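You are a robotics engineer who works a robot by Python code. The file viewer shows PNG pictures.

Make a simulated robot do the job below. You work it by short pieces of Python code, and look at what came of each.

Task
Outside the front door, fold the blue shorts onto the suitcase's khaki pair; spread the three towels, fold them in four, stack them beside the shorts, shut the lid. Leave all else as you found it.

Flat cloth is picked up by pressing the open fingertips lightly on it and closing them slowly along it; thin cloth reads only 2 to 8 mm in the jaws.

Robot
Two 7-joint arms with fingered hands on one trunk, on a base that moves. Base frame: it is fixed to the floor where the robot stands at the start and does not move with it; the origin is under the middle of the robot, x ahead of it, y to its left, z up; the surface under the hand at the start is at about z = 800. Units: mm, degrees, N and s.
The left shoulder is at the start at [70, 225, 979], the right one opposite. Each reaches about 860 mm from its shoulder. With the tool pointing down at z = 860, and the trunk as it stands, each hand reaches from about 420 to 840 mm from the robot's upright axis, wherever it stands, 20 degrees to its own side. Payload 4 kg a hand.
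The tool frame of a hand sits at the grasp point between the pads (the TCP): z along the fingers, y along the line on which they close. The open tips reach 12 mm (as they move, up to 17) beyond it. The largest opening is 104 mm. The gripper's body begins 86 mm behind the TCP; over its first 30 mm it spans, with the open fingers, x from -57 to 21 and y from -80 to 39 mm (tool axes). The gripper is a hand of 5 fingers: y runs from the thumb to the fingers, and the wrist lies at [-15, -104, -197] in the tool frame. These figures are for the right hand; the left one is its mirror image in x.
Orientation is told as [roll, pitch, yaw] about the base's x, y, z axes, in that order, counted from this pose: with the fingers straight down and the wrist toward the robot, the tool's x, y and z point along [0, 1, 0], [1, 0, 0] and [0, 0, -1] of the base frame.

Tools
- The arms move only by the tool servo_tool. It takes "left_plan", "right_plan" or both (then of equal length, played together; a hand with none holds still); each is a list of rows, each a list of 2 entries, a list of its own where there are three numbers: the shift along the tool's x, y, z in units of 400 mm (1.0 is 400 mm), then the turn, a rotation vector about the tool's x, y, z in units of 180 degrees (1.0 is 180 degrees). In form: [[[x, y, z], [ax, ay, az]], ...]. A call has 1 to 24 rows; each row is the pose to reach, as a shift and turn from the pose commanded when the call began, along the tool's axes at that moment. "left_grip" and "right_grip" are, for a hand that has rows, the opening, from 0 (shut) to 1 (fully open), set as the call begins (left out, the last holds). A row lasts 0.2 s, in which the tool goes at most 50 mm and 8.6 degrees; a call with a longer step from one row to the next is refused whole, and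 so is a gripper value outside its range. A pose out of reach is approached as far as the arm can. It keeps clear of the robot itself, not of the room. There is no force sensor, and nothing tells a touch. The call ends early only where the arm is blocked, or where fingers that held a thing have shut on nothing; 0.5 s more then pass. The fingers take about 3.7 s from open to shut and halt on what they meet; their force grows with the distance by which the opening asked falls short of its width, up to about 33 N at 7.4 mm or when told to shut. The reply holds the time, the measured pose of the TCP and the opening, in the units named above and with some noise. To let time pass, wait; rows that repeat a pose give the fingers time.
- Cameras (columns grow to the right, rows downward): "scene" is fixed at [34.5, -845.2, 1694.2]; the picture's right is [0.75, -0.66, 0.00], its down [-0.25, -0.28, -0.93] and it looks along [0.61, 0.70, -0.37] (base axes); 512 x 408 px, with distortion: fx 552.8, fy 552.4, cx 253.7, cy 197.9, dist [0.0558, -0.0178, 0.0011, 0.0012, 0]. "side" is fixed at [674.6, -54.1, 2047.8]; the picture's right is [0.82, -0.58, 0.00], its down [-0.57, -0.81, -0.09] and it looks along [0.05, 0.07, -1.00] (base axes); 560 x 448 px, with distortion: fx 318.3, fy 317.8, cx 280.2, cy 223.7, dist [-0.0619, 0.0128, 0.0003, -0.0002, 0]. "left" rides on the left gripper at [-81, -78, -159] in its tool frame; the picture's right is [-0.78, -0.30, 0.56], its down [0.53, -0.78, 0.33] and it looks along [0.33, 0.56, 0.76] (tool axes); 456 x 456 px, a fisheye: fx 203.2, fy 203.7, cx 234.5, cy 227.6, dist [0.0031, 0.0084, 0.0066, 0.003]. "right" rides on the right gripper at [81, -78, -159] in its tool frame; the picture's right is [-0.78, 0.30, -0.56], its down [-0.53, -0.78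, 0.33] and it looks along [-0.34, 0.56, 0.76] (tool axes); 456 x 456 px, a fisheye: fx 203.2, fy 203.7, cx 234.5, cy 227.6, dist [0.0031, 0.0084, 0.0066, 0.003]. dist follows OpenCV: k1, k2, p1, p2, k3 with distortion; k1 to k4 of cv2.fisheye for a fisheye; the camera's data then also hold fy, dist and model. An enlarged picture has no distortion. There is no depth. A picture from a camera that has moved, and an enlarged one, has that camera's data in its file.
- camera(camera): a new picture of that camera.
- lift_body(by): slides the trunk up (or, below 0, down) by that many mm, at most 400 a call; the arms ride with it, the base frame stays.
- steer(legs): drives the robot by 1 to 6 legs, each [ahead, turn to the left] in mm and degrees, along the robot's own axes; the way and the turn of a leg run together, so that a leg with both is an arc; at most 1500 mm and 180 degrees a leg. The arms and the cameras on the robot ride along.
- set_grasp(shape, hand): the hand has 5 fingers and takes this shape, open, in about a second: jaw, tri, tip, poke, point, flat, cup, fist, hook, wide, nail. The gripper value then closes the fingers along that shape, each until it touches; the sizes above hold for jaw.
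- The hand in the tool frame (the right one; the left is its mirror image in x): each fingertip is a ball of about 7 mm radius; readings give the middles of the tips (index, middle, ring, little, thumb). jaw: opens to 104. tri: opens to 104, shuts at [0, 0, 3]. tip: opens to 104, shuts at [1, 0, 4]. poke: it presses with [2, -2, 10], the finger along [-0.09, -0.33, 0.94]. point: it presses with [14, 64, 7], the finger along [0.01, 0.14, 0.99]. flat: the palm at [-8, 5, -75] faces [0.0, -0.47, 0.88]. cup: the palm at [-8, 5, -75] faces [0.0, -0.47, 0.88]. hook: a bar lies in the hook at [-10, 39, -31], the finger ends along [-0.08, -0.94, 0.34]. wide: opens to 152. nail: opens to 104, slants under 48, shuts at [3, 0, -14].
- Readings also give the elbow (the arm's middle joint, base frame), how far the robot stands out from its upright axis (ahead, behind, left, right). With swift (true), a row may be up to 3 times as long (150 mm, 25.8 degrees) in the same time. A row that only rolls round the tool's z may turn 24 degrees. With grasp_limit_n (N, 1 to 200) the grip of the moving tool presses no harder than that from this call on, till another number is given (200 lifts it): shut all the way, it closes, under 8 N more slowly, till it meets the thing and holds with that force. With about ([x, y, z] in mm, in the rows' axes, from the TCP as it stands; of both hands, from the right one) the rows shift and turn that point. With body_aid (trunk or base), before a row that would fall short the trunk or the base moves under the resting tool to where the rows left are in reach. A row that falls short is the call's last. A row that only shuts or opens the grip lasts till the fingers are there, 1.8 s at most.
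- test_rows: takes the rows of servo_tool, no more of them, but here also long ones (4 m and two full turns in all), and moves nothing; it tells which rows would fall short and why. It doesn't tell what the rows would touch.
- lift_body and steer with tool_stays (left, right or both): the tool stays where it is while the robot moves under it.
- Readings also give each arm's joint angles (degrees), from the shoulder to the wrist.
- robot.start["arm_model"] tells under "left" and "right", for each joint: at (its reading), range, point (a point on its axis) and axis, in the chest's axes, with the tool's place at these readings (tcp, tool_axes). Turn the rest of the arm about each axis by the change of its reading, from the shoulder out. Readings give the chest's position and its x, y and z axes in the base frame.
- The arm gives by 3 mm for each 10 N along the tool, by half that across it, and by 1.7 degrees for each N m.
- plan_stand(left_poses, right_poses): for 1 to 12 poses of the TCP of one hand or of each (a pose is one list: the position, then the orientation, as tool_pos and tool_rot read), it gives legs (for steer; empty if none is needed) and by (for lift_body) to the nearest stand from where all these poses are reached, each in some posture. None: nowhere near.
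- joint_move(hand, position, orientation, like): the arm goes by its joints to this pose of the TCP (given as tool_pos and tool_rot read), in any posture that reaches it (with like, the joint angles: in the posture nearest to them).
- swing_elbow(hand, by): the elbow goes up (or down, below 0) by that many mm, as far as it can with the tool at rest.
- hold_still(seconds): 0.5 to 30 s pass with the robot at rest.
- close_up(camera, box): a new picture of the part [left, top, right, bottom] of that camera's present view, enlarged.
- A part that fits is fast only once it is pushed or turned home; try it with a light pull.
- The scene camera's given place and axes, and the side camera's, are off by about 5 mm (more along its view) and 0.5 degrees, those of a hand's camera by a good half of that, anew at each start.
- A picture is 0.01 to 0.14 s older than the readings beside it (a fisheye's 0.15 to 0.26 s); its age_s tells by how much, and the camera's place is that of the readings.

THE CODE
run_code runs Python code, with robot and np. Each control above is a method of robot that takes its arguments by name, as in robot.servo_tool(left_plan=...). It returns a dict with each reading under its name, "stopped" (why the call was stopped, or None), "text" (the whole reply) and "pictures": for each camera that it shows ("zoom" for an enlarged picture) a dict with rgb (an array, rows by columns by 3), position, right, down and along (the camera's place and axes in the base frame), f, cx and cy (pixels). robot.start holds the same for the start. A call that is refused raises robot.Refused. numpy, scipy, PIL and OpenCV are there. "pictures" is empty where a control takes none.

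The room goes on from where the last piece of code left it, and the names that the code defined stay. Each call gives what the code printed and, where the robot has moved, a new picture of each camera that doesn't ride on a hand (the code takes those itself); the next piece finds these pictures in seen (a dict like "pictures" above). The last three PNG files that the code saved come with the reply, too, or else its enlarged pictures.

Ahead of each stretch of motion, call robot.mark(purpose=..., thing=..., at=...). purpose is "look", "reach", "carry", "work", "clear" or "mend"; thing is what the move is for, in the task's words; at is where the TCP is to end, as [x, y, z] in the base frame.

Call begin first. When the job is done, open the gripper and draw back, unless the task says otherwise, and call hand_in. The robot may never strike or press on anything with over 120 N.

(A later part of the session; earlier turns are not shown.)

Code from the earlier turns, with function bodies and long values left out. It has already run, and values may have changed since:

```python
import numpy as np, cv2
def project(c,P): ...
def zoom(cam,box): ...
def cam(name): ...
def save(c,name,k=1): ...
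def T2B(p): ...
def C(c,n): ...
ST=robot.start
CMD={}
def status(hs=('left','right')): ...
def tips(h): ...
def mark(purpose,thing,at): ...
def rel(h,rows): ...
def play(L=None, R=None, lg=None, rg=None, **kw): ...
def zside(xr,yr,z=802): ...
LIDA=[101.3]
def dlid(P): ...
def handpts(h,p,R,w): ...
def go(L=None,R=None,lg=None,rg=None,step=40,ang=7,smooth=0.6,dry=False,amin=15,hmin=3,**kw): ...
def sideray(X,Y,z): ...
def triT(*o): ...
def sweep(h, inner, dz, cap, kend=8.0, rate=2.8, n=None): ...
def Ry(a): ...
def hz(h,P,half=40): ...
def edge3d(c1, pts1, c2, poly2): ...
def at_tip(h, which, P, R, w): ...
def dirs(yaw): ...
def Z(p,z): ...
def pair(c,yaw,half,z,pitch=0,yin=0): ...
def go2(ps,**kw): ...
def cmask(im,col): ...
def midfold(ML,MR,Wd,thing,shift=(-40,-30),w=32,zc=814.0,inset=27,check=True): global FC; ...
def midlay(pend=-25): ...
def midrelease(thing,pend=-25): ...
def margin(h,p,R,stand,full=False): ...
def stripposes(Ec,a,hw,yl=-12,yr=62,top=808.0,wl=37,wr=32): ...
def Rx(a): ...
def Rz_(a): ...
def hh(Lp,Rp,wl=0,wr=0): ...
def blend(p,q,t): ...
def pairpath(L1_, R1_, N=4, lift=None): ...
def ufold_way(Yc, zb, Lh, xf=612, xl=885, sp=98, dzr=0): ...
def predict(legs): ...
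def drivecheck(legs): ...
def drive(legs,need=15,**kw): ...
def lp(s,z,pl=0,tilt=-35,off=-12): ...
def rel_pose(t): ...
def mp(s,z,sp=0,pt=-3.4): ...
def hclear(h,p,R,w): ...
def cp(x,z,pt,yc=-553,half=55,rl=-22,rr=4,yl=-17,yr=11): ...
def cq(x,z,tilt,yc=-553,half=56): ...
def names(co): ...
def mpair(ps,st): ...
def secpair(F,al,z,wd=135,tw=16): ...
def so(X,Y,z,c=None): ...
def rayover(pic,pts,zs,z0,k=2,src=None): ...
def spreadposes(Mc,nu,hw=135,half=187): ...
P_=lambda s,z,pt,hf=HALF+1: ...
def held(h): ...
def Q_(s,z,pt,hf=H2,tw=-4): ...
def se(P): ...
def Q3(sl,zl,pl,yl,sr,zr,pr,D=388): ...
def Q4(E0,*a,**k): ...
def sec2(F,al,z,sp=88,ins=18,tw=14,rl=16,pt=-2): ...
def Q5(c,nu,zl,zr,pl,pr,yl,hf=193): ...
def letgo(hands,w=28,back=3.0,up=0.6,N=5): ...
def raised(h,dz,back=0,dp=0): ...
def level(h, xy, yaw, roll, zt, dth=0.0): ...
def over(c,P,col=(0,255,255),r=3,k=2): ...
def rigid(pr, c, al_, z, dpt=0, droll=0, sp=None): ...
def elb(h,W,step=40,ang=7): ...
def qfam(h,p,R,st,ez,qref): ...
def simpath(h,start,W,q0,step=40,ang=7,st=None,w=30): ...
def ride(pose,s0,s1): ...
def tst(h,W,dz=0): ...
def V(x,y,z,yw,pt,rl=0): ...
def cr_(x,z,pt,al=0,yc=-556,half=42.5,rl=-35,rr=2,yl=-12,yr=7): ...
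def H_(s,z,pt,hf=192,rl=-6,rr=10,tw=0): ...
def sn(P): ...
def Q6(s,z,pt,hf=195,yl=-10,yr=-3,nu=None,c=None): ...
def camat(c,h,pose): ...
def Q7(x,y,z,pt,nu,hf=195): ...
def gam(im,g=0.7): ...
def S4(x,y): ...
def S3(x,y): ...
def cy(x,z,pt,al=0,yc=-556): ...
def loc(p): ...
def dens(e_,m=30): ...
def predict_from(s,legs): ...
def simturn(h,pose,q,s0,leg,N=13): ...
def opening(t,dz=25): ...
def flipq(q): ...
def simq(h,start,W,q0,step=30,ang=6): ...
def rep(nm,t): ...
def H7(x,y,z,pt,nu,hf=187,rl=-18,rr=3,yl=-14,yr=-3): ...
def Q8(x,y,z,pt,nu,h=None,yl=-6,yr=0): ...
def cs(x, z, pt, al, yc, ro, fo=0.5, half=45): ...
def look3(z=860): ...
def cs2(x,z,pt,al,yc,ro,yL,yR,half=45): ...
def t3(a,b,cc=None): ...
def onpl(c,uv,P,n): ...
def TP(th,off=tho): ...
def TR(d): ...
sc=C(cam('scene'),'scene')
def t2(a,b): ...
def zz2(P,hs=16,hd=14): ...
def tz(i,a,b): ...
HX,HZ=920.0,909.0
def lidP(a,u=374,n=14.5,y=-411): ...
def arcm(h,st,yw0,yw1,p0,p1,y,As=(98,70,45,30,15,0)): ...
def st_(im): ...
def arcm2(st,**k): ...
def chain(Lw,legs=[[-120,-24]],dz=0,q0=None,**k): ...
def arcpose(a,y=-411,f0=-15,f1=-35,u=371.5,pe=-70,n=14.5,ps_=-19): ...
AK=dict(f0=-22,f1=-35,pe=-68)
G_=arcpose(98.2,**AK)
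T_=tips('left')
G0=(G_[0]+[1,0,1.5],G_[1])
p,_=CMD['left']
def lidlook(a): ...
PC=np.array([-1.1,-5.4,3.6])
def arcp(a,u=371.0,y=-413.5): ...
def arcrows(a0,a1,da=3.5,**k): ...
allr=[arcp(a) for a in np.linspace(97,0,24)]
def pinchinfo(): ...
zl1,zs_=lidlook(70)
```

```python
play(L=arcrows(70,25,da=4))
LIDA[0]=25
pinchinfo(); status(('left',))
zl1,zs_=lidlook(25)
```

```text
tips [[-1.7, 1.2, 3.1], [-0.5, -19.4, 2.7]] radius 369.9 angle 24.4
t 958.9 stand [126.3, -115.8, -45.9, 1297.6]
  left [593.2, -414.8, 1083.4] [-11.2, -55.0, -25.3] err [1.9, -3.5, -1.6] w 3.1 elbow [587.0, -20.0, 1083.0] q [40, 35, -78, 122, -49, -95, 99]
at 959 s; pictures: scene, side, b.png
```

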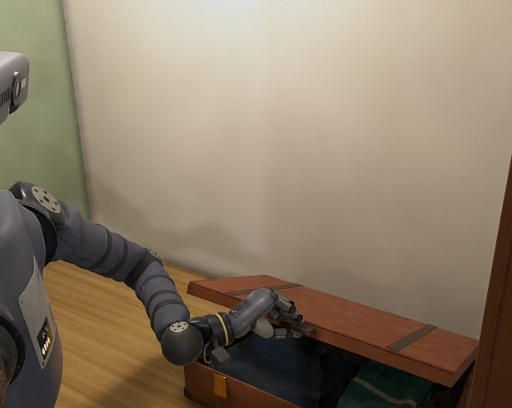

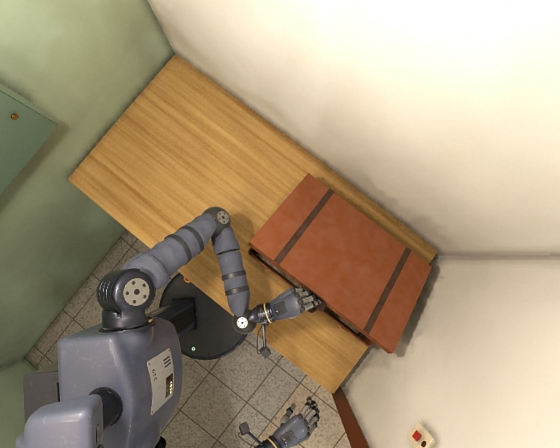

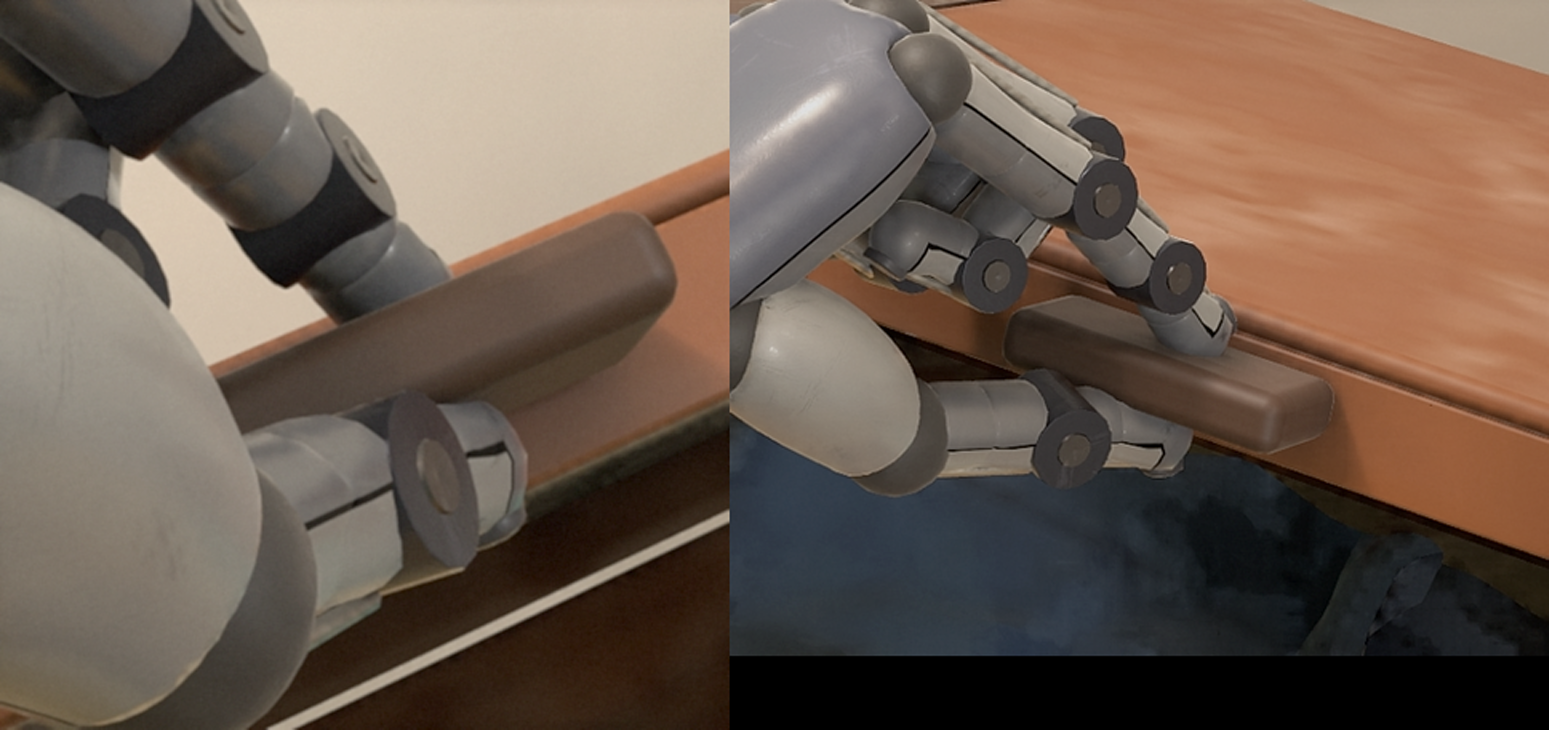

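```python
zr1=hz('right',np.array([560,-440,900.]),55); cz=zside((510,600),(-520,-330),860)
save(gam(zr1['rgb'],0.8),'b.png',2); save(cz,'a.png',1.6)
print(hclear('left',*arcp(0),10)); H,hr=handpts('left',*arcp(0),10); print(np.c_[H,hr].round())
```

```text
{'front': 15, 'back': 331, 'cright': 250, 'wallR': 317, 'lid': 82}
[[ 552. -421.  939.    7.]
 [ 562. -408.  939.    7.]
 [ 568. -392.  941.    7.]
 [ 568. -374.  947.    7.]
 [ 547. -411.  918.    7.]
 [ 527. -409.  977.   11.]
 [ 550. -358.  978.   11.]
 [ 486. -380.  985.   15.]
 [ 516. -337.  985.   15.]
 [ 513. -387.  917.   12.]
 [ 474. -360.  932.   24.]
 [ 462. -333.  950.   38.]
 [ 432. -312.  927.   42.]
 [ 357. -377.  917.   24.]
 [ 379. -336.  919.   12.]]
at 959 s; pictures: b.png, a.png
```

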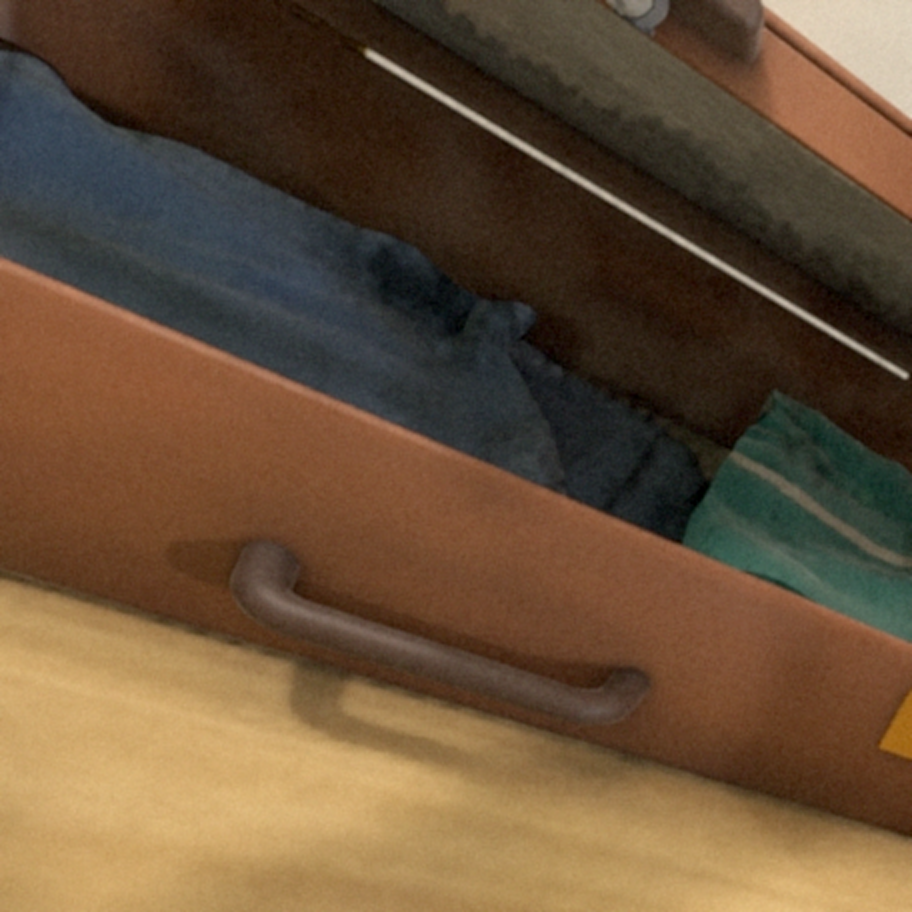

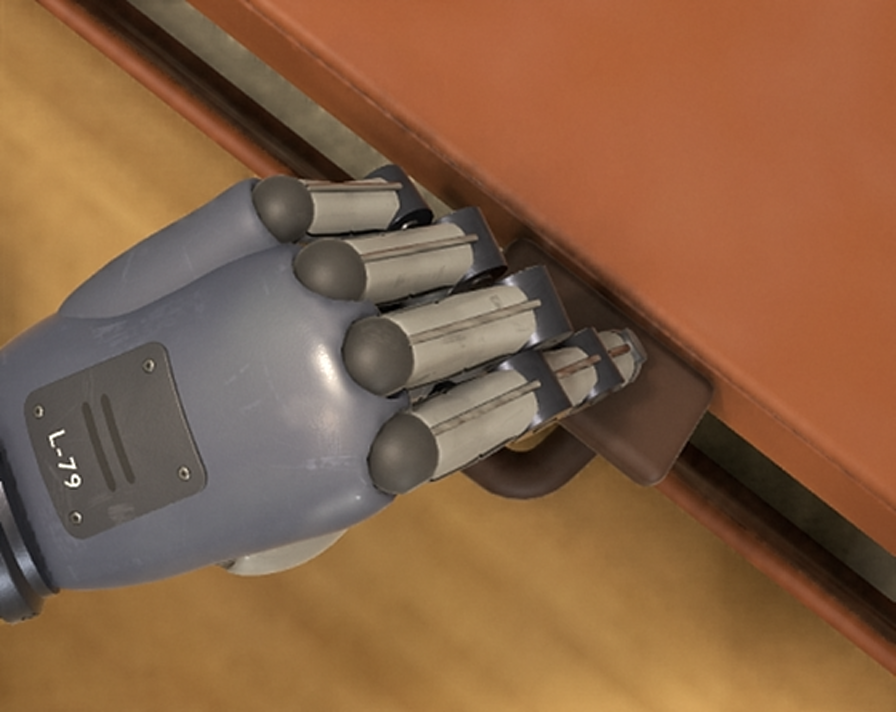

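```python
rows=[arcp(a,u=372,y=-415) for a in (23.7,21,17.5,14,10.5,7.5,5,3.2,2,1.1,0.5,0.1)]
play(L=rows)
LIDA[0]=0
pinchinfo(); status(('left',)); print(tips('left').round(1)[[0,4]])
zr1=hz('right',np.array([560,-440,915.]),40); zr2=hz('right',np.array([566,-620,915.]),40)
save(np.hstack([gam(zr1['rgb'],0.8),gam(zr2['rgb'],0.8)]),'b.png',1.8)
zs_=C(zoom('scene',[165,335,265,408]),'scene'); save(gam(zs_['rgb'],0.8),'a.png',1.6)
```

```text
tips [[-2.2, 5.8, 3.1], [-0.6, -17.3, 3.1]] radius 370.1 angle 0.5
t 961.8 stand [125.9, -114.2, -45.9, 1298.3]
  left [550.5, -415.1, 933.4] [-33.5, -69.2, -1.5] err [2.9, -1.8, 2.9] w 4.3 elbow [530.0, -38.0, 1033.0] q [31, 24, -92, 91, -73, -96, 111]
[[ 553.3 -419.7  937.7]
 [ 547.4 -413.9  916.1]]
at 962 s; pictures: scene, side, b.png, a.png
```

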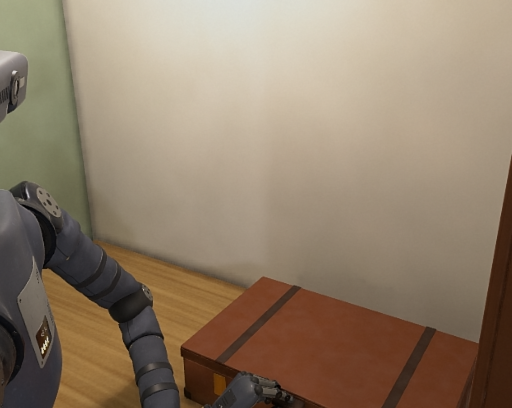

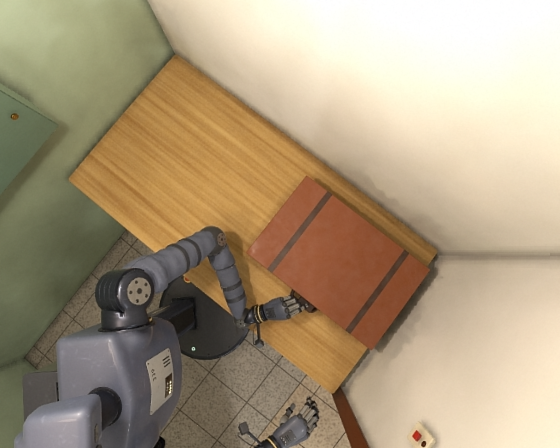

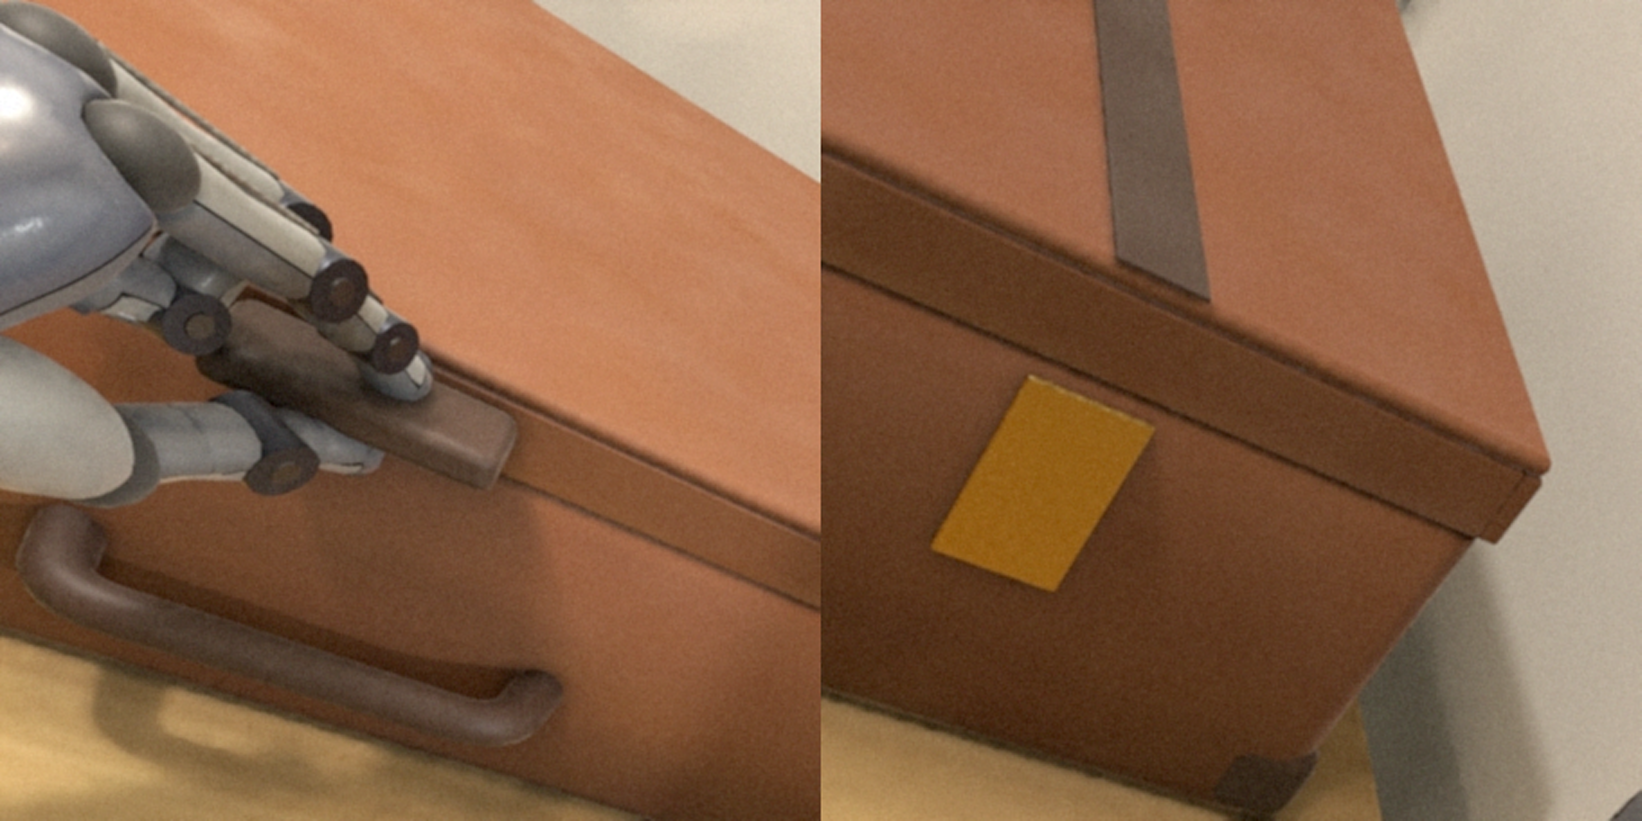

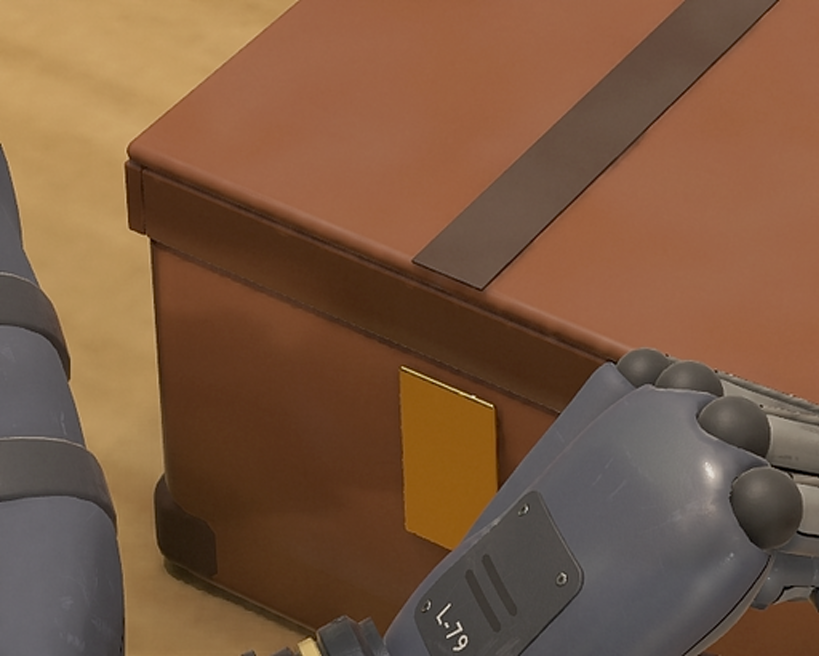

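```python
b0=C(zoom('scene',[172,338,212,370]),'scene'); r0=hz('right',np.array([566,-660,915.]),20)
p,R_=CMD['left']
play(L=[(p+[0.5,0,-1.5],R_),(p+[1,0,-3],R_),(p+[1,0,-4.5],R_)])
pinchinfo(); status(('left',))
b1=C(zoom('scene',[172,338,212,370]),'scene'); r1=hz('right',np.array([566,-660,915.]),20)
save(np.hstack([gam(b0['rgb'],0.7),gam(b1['rgb'],0.7)]),'a.png',1.6); save(np.hstack([gam(r0['rgb'],0.7),gam(r1['rgb'],0.7)]),'b.png',1.6)
g=lambda c_:c_['rgb'].astype(np.float32).mean(2)
print('shift scene',cv2.phaseCorrelate(g(b0)[:220],g(b1)[:220])[0])
```

```text
tips [[-1.5, 7.6, 3.7], [-0.6, -14.1, 3.1]] radius 370.0 angle 0.6
t 962.9 stand [124.7, -113.6, -45.9, 1298.3]
  left [549.4, -414.8, 931.9] [-34.1, -69.5, -0.8] err [0.9, -1.5, 5.9] w 4.0 elbow [529.0, -37.0, 1032.0] q [30, 24, -92, 90, -73, -96, 111]
shift scene (-0.05028559044961867, 0.4912316124546692)
at 963 s; pictures: scene, side, a.png, b.png
```

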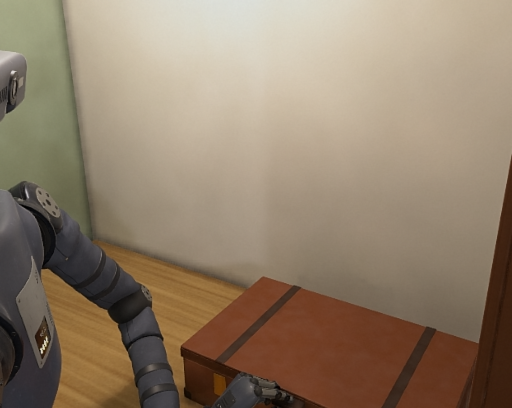

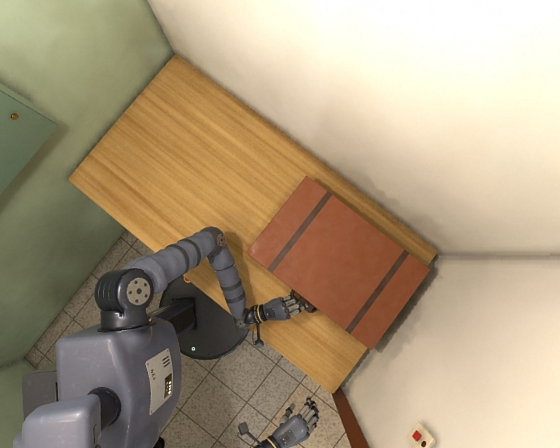

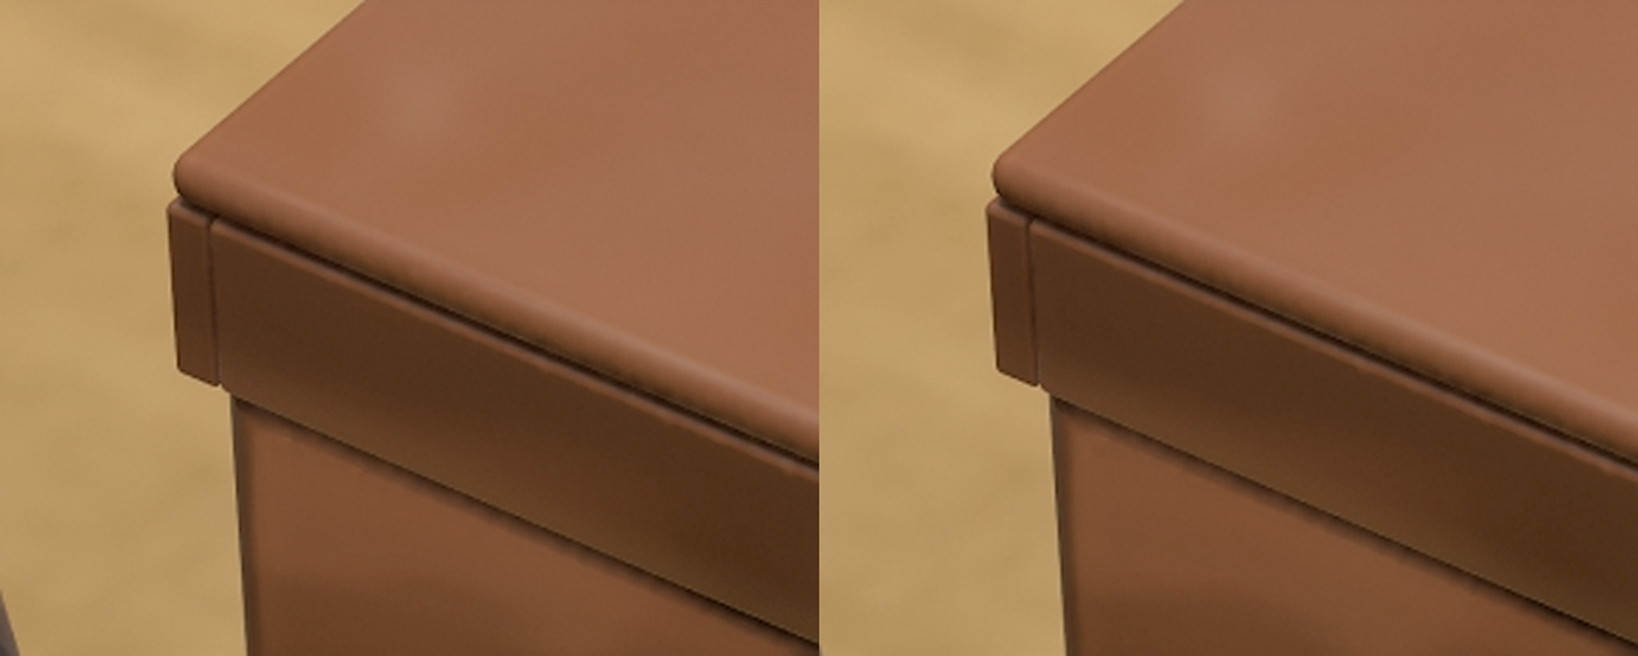

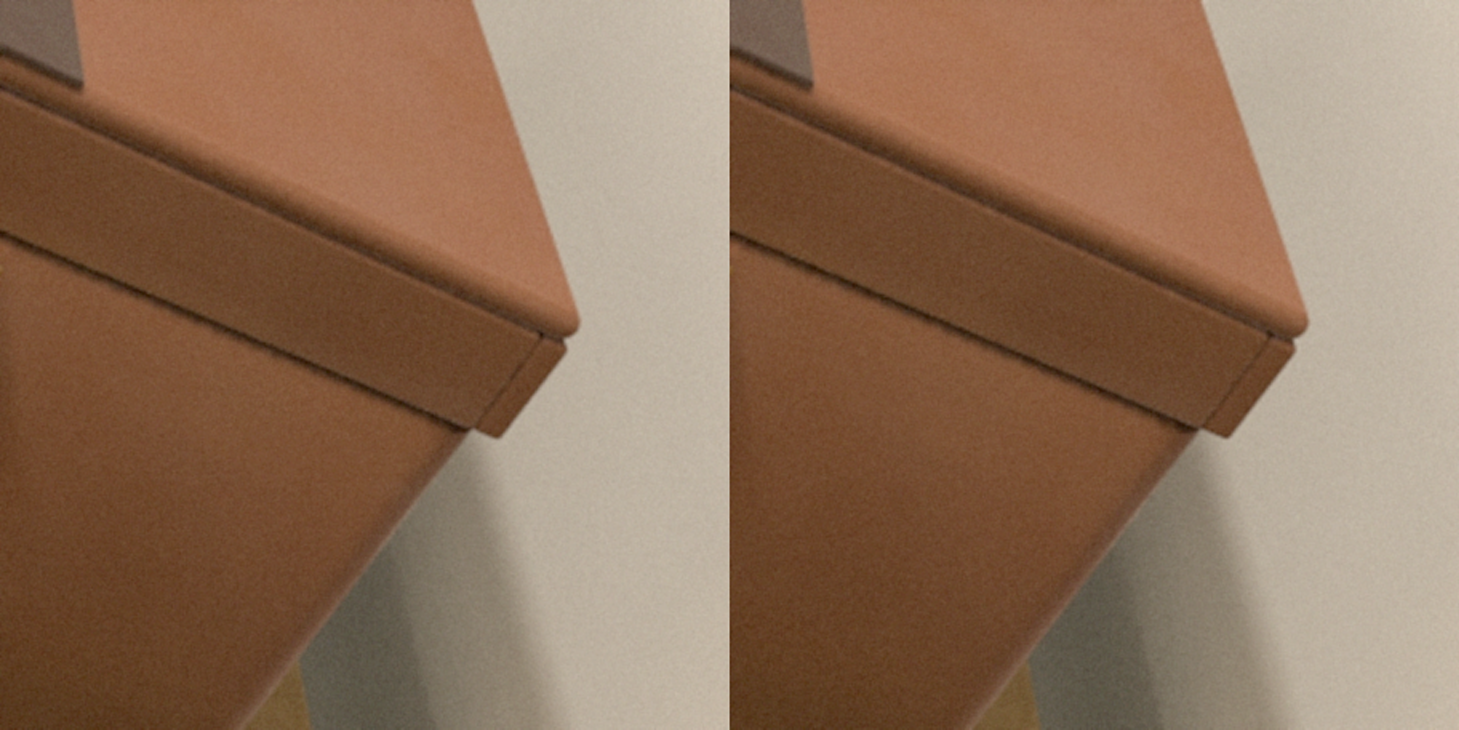

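```python
p,R_=CMD['left']; pm=p+[0,-1,5.5]
back=-R_[:,2].copy(); back[2]=0; back/=np.linalg.norm(back); print(back.round(2))
end=V(455,-380,990,-34,-58,-2)
mark('clear','suitcase lid',end[0])
play(L=[(p+[0,-0.5,3],R_),(pm,R_),(pm,R_),(pm+back*1,R_),(pm+back*3,R_)],lg=32)
print(tips('left').round(1)[[0,4]])
W=[(pm+back*35,R_),(pm+back*65+[-5,-8,8],R_),end]
go(L=W,lg=70,step=[12,20,25],hmin=-5,amin=10)
status()
sc=C(cam('scene'),'scene'); sdd=C(cam('side'),'side')
ZZ=[zz2(P,14,10) for P in ((563,-137,935),(915,-137,935))]
ro=[np.hstack([cv2.resize(z_[j]['rgb'],(560,445)) if j==1 else np.pad(z_[j]['rgb'],((0,445-z_[j]['rgb'].shape[0]),(0,560-z_[j]['rgb'].shape[1]),(0,0))) for z_ in ZZ]) for j in (0,1)]
print([z_[j]['rgb'].shape for z_ in ZZ for j in (0,1)])
save(gam(np.vstack(ro),0.8),'a.png')
r=cam('right'); l=cam('left'); save(np.hstack([gam(l['rgb'],0.7),gam(r['rgb'],0.7)]),'b.png',1.6)
```

```text
[-0.82  0.57  0.  ]
[[ 557.1 -419.4  950.3]
 [ 542.4 -409.1  906.3]]
left arm clearance (48, 'lid', 0) hand (23, 'lid', 0) joint margin 11 j 6 end elbow [514.0, -31.0, 1020.0]
t 966.5 stand [125.9, -113.8, -45.9, 1298.3]
  left [456.2, -379.7, 989.6] [-34.3, -58.1, -1.6] err [1.2, 0.3, -0.4] w 68.2 elbow [494.0, -7.0, 1008.0] q [20, 23, -87, 115, -74, -98, 87]
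  right [306.2, -586.4, 1010.3] [-20.5, -25.1, 3.2] err [0.8, -0.4, -0.5] w 50.5 elbow [-149.0, -457.0, 1044.0] q [-8, 40, -4, 132, 40, -49, 6]
[(410, 512, 3), (445, 560, 3), (410, 512, 3), (445, 560, 3)]
at 966 s; pictures: scene, side, a.png, b.png
```

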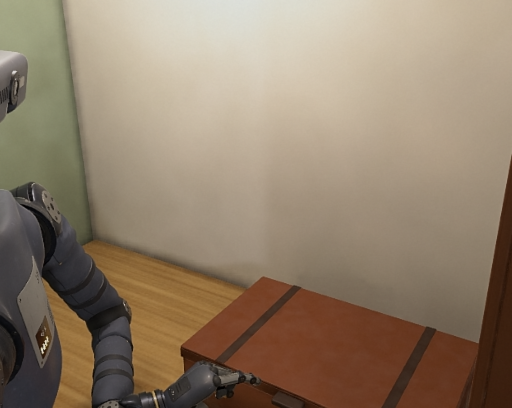

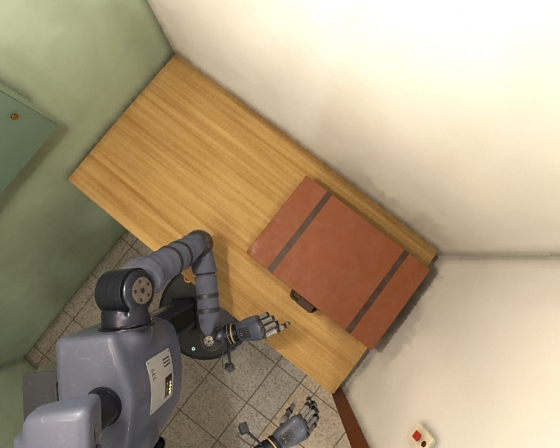

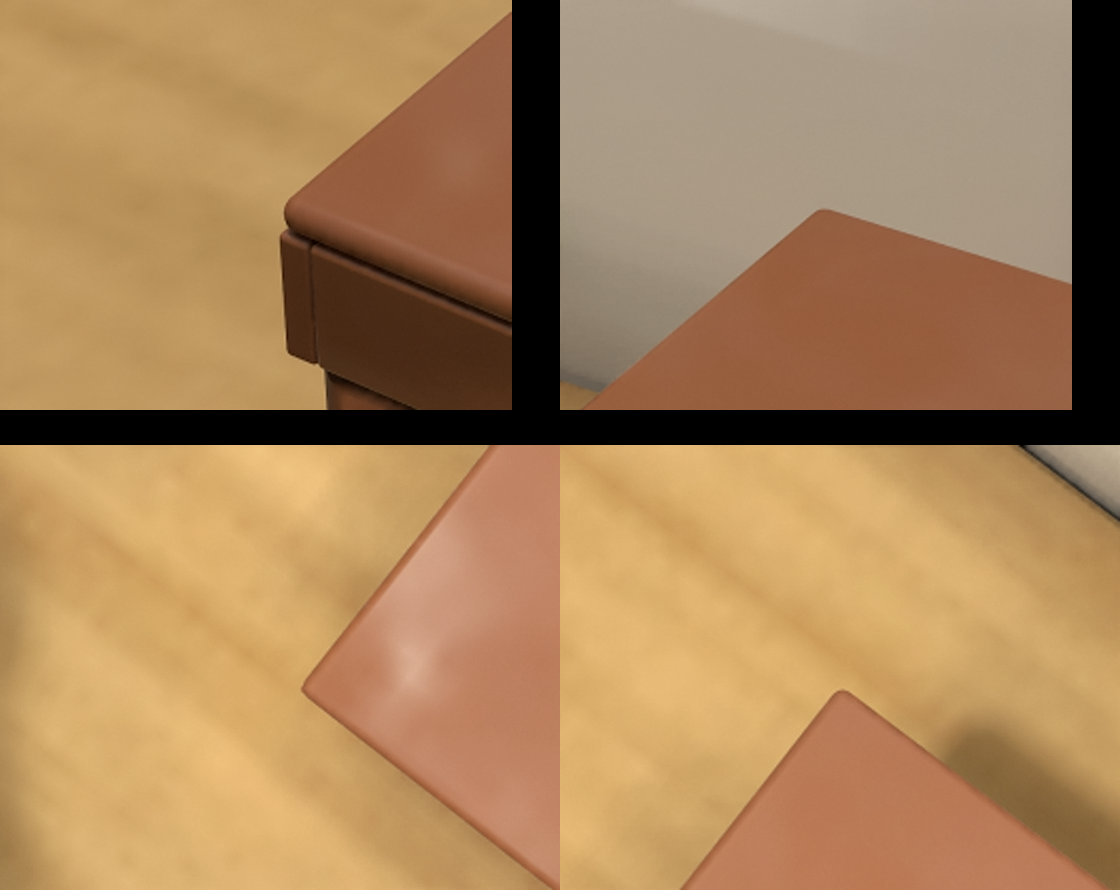

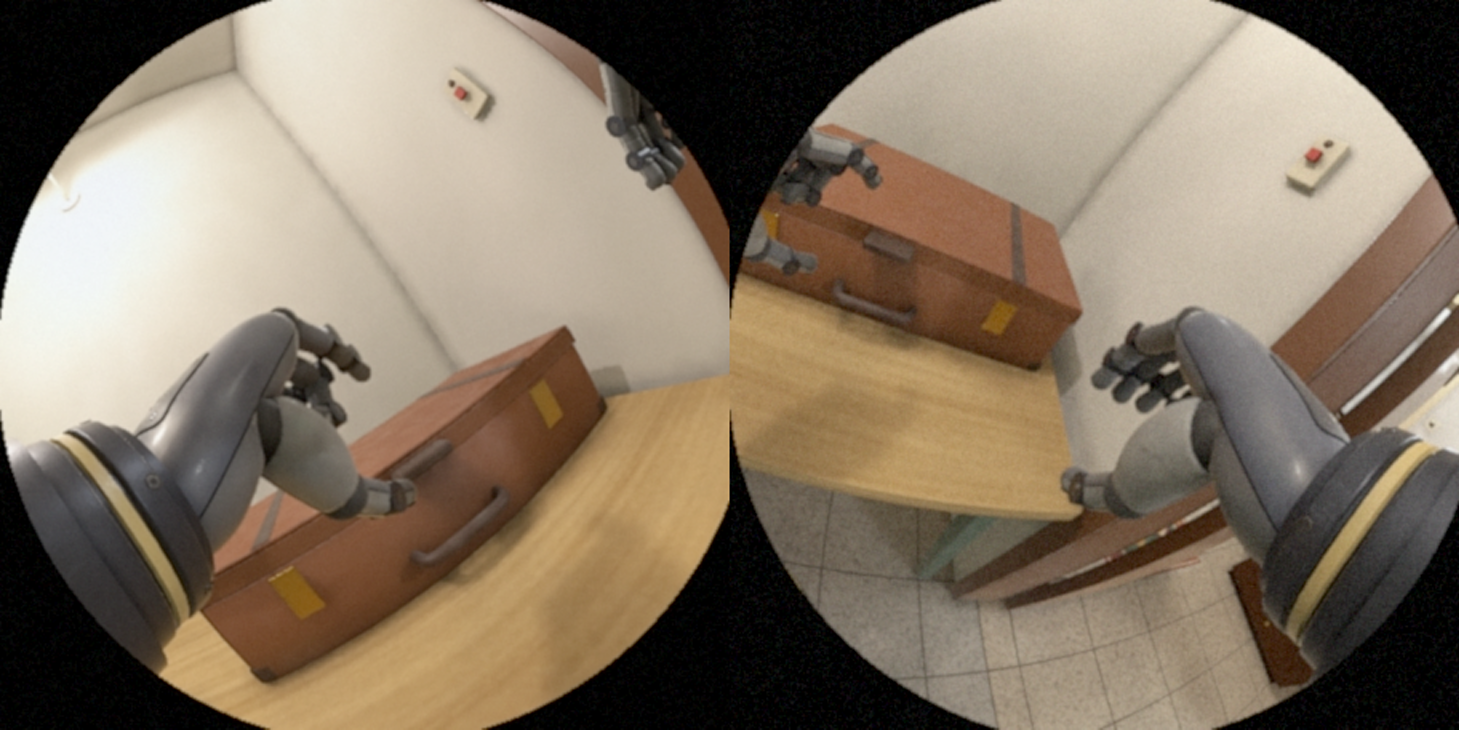

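```python
print('front-left top',tz(0,(287,203),(305,689)),'back-left top',tz(1,(823,209),(842,691)))
zl1=hz('left',np.array([566,-560,910.]),45); save(gam(zl1['rgb'],0.75),'b.png',1.8)
s0_=robot.start['pictures']
save(np.hstack([s0_['side']['rgb'],cam('side')['rgb']]),'a.png',1.5)
```

```text
front-left top (array([ 562.9, -141.5,  937.5]), array([0.5, 0.5])) back-left top (array([ 911.6, -137.5,  937.8]), array([0.1, 0.2]))
at 966 s; pictures: b.png, a.png
```

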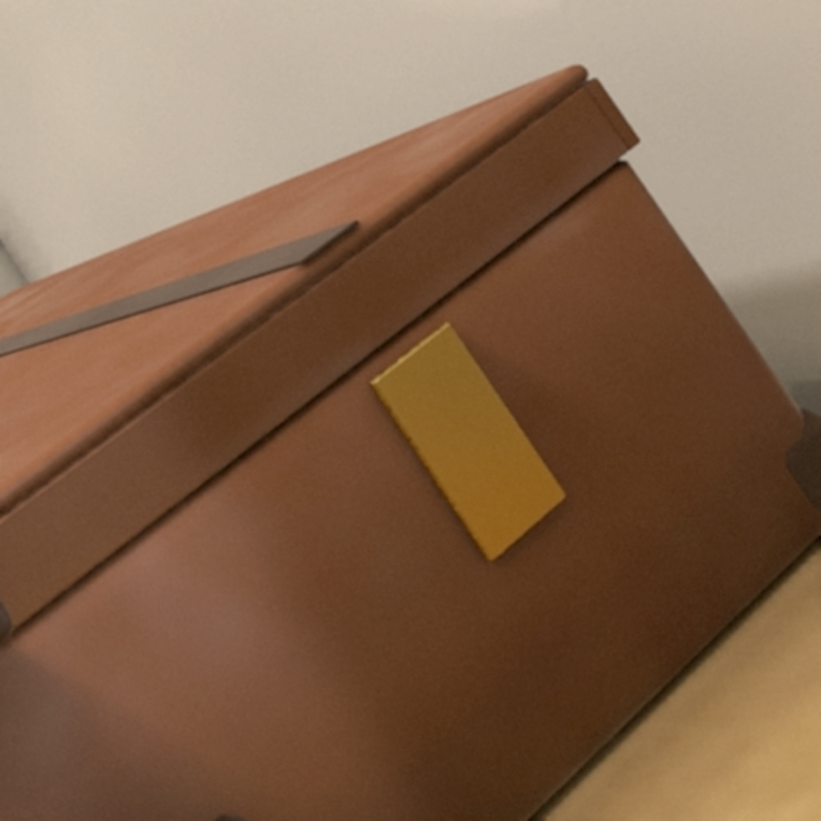

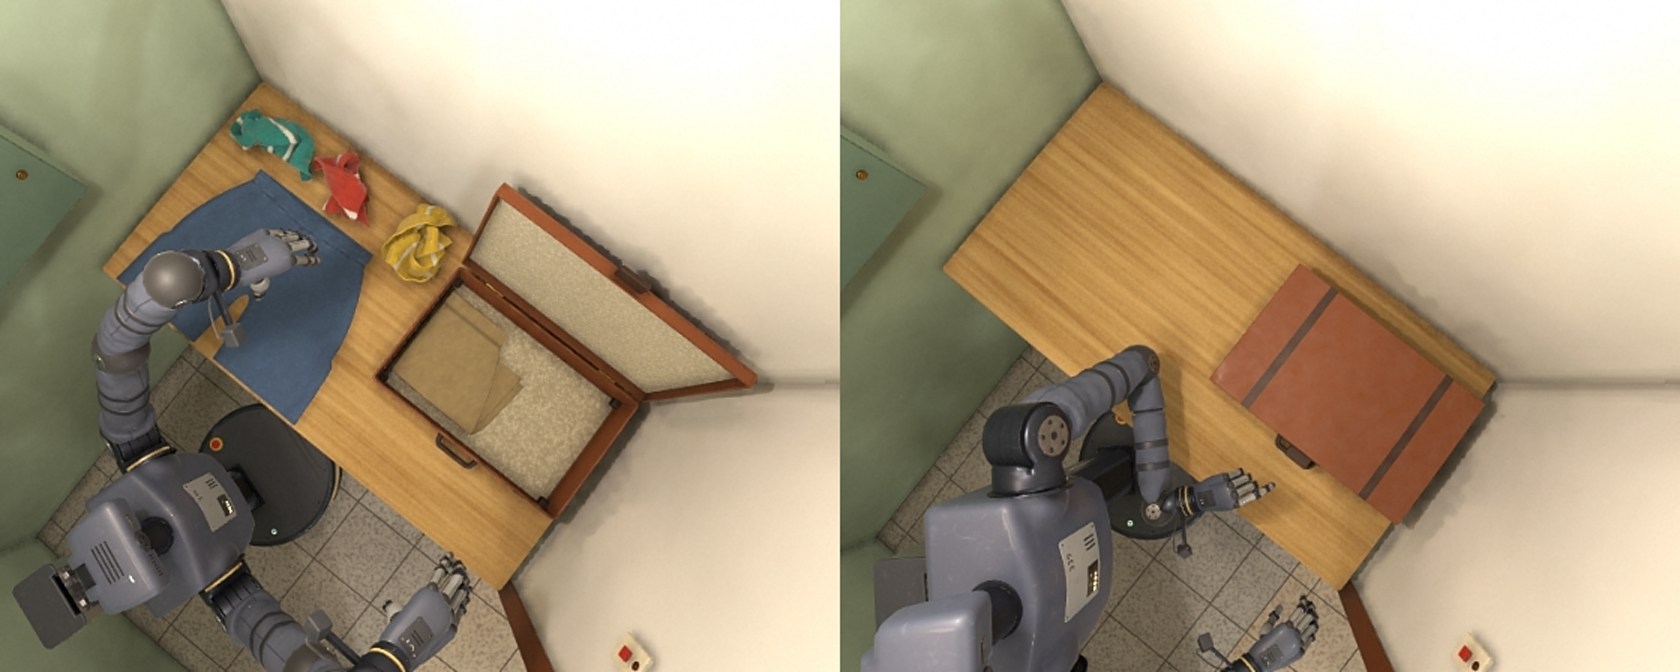

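Request:
hand_in()

```text
Handed in.
```

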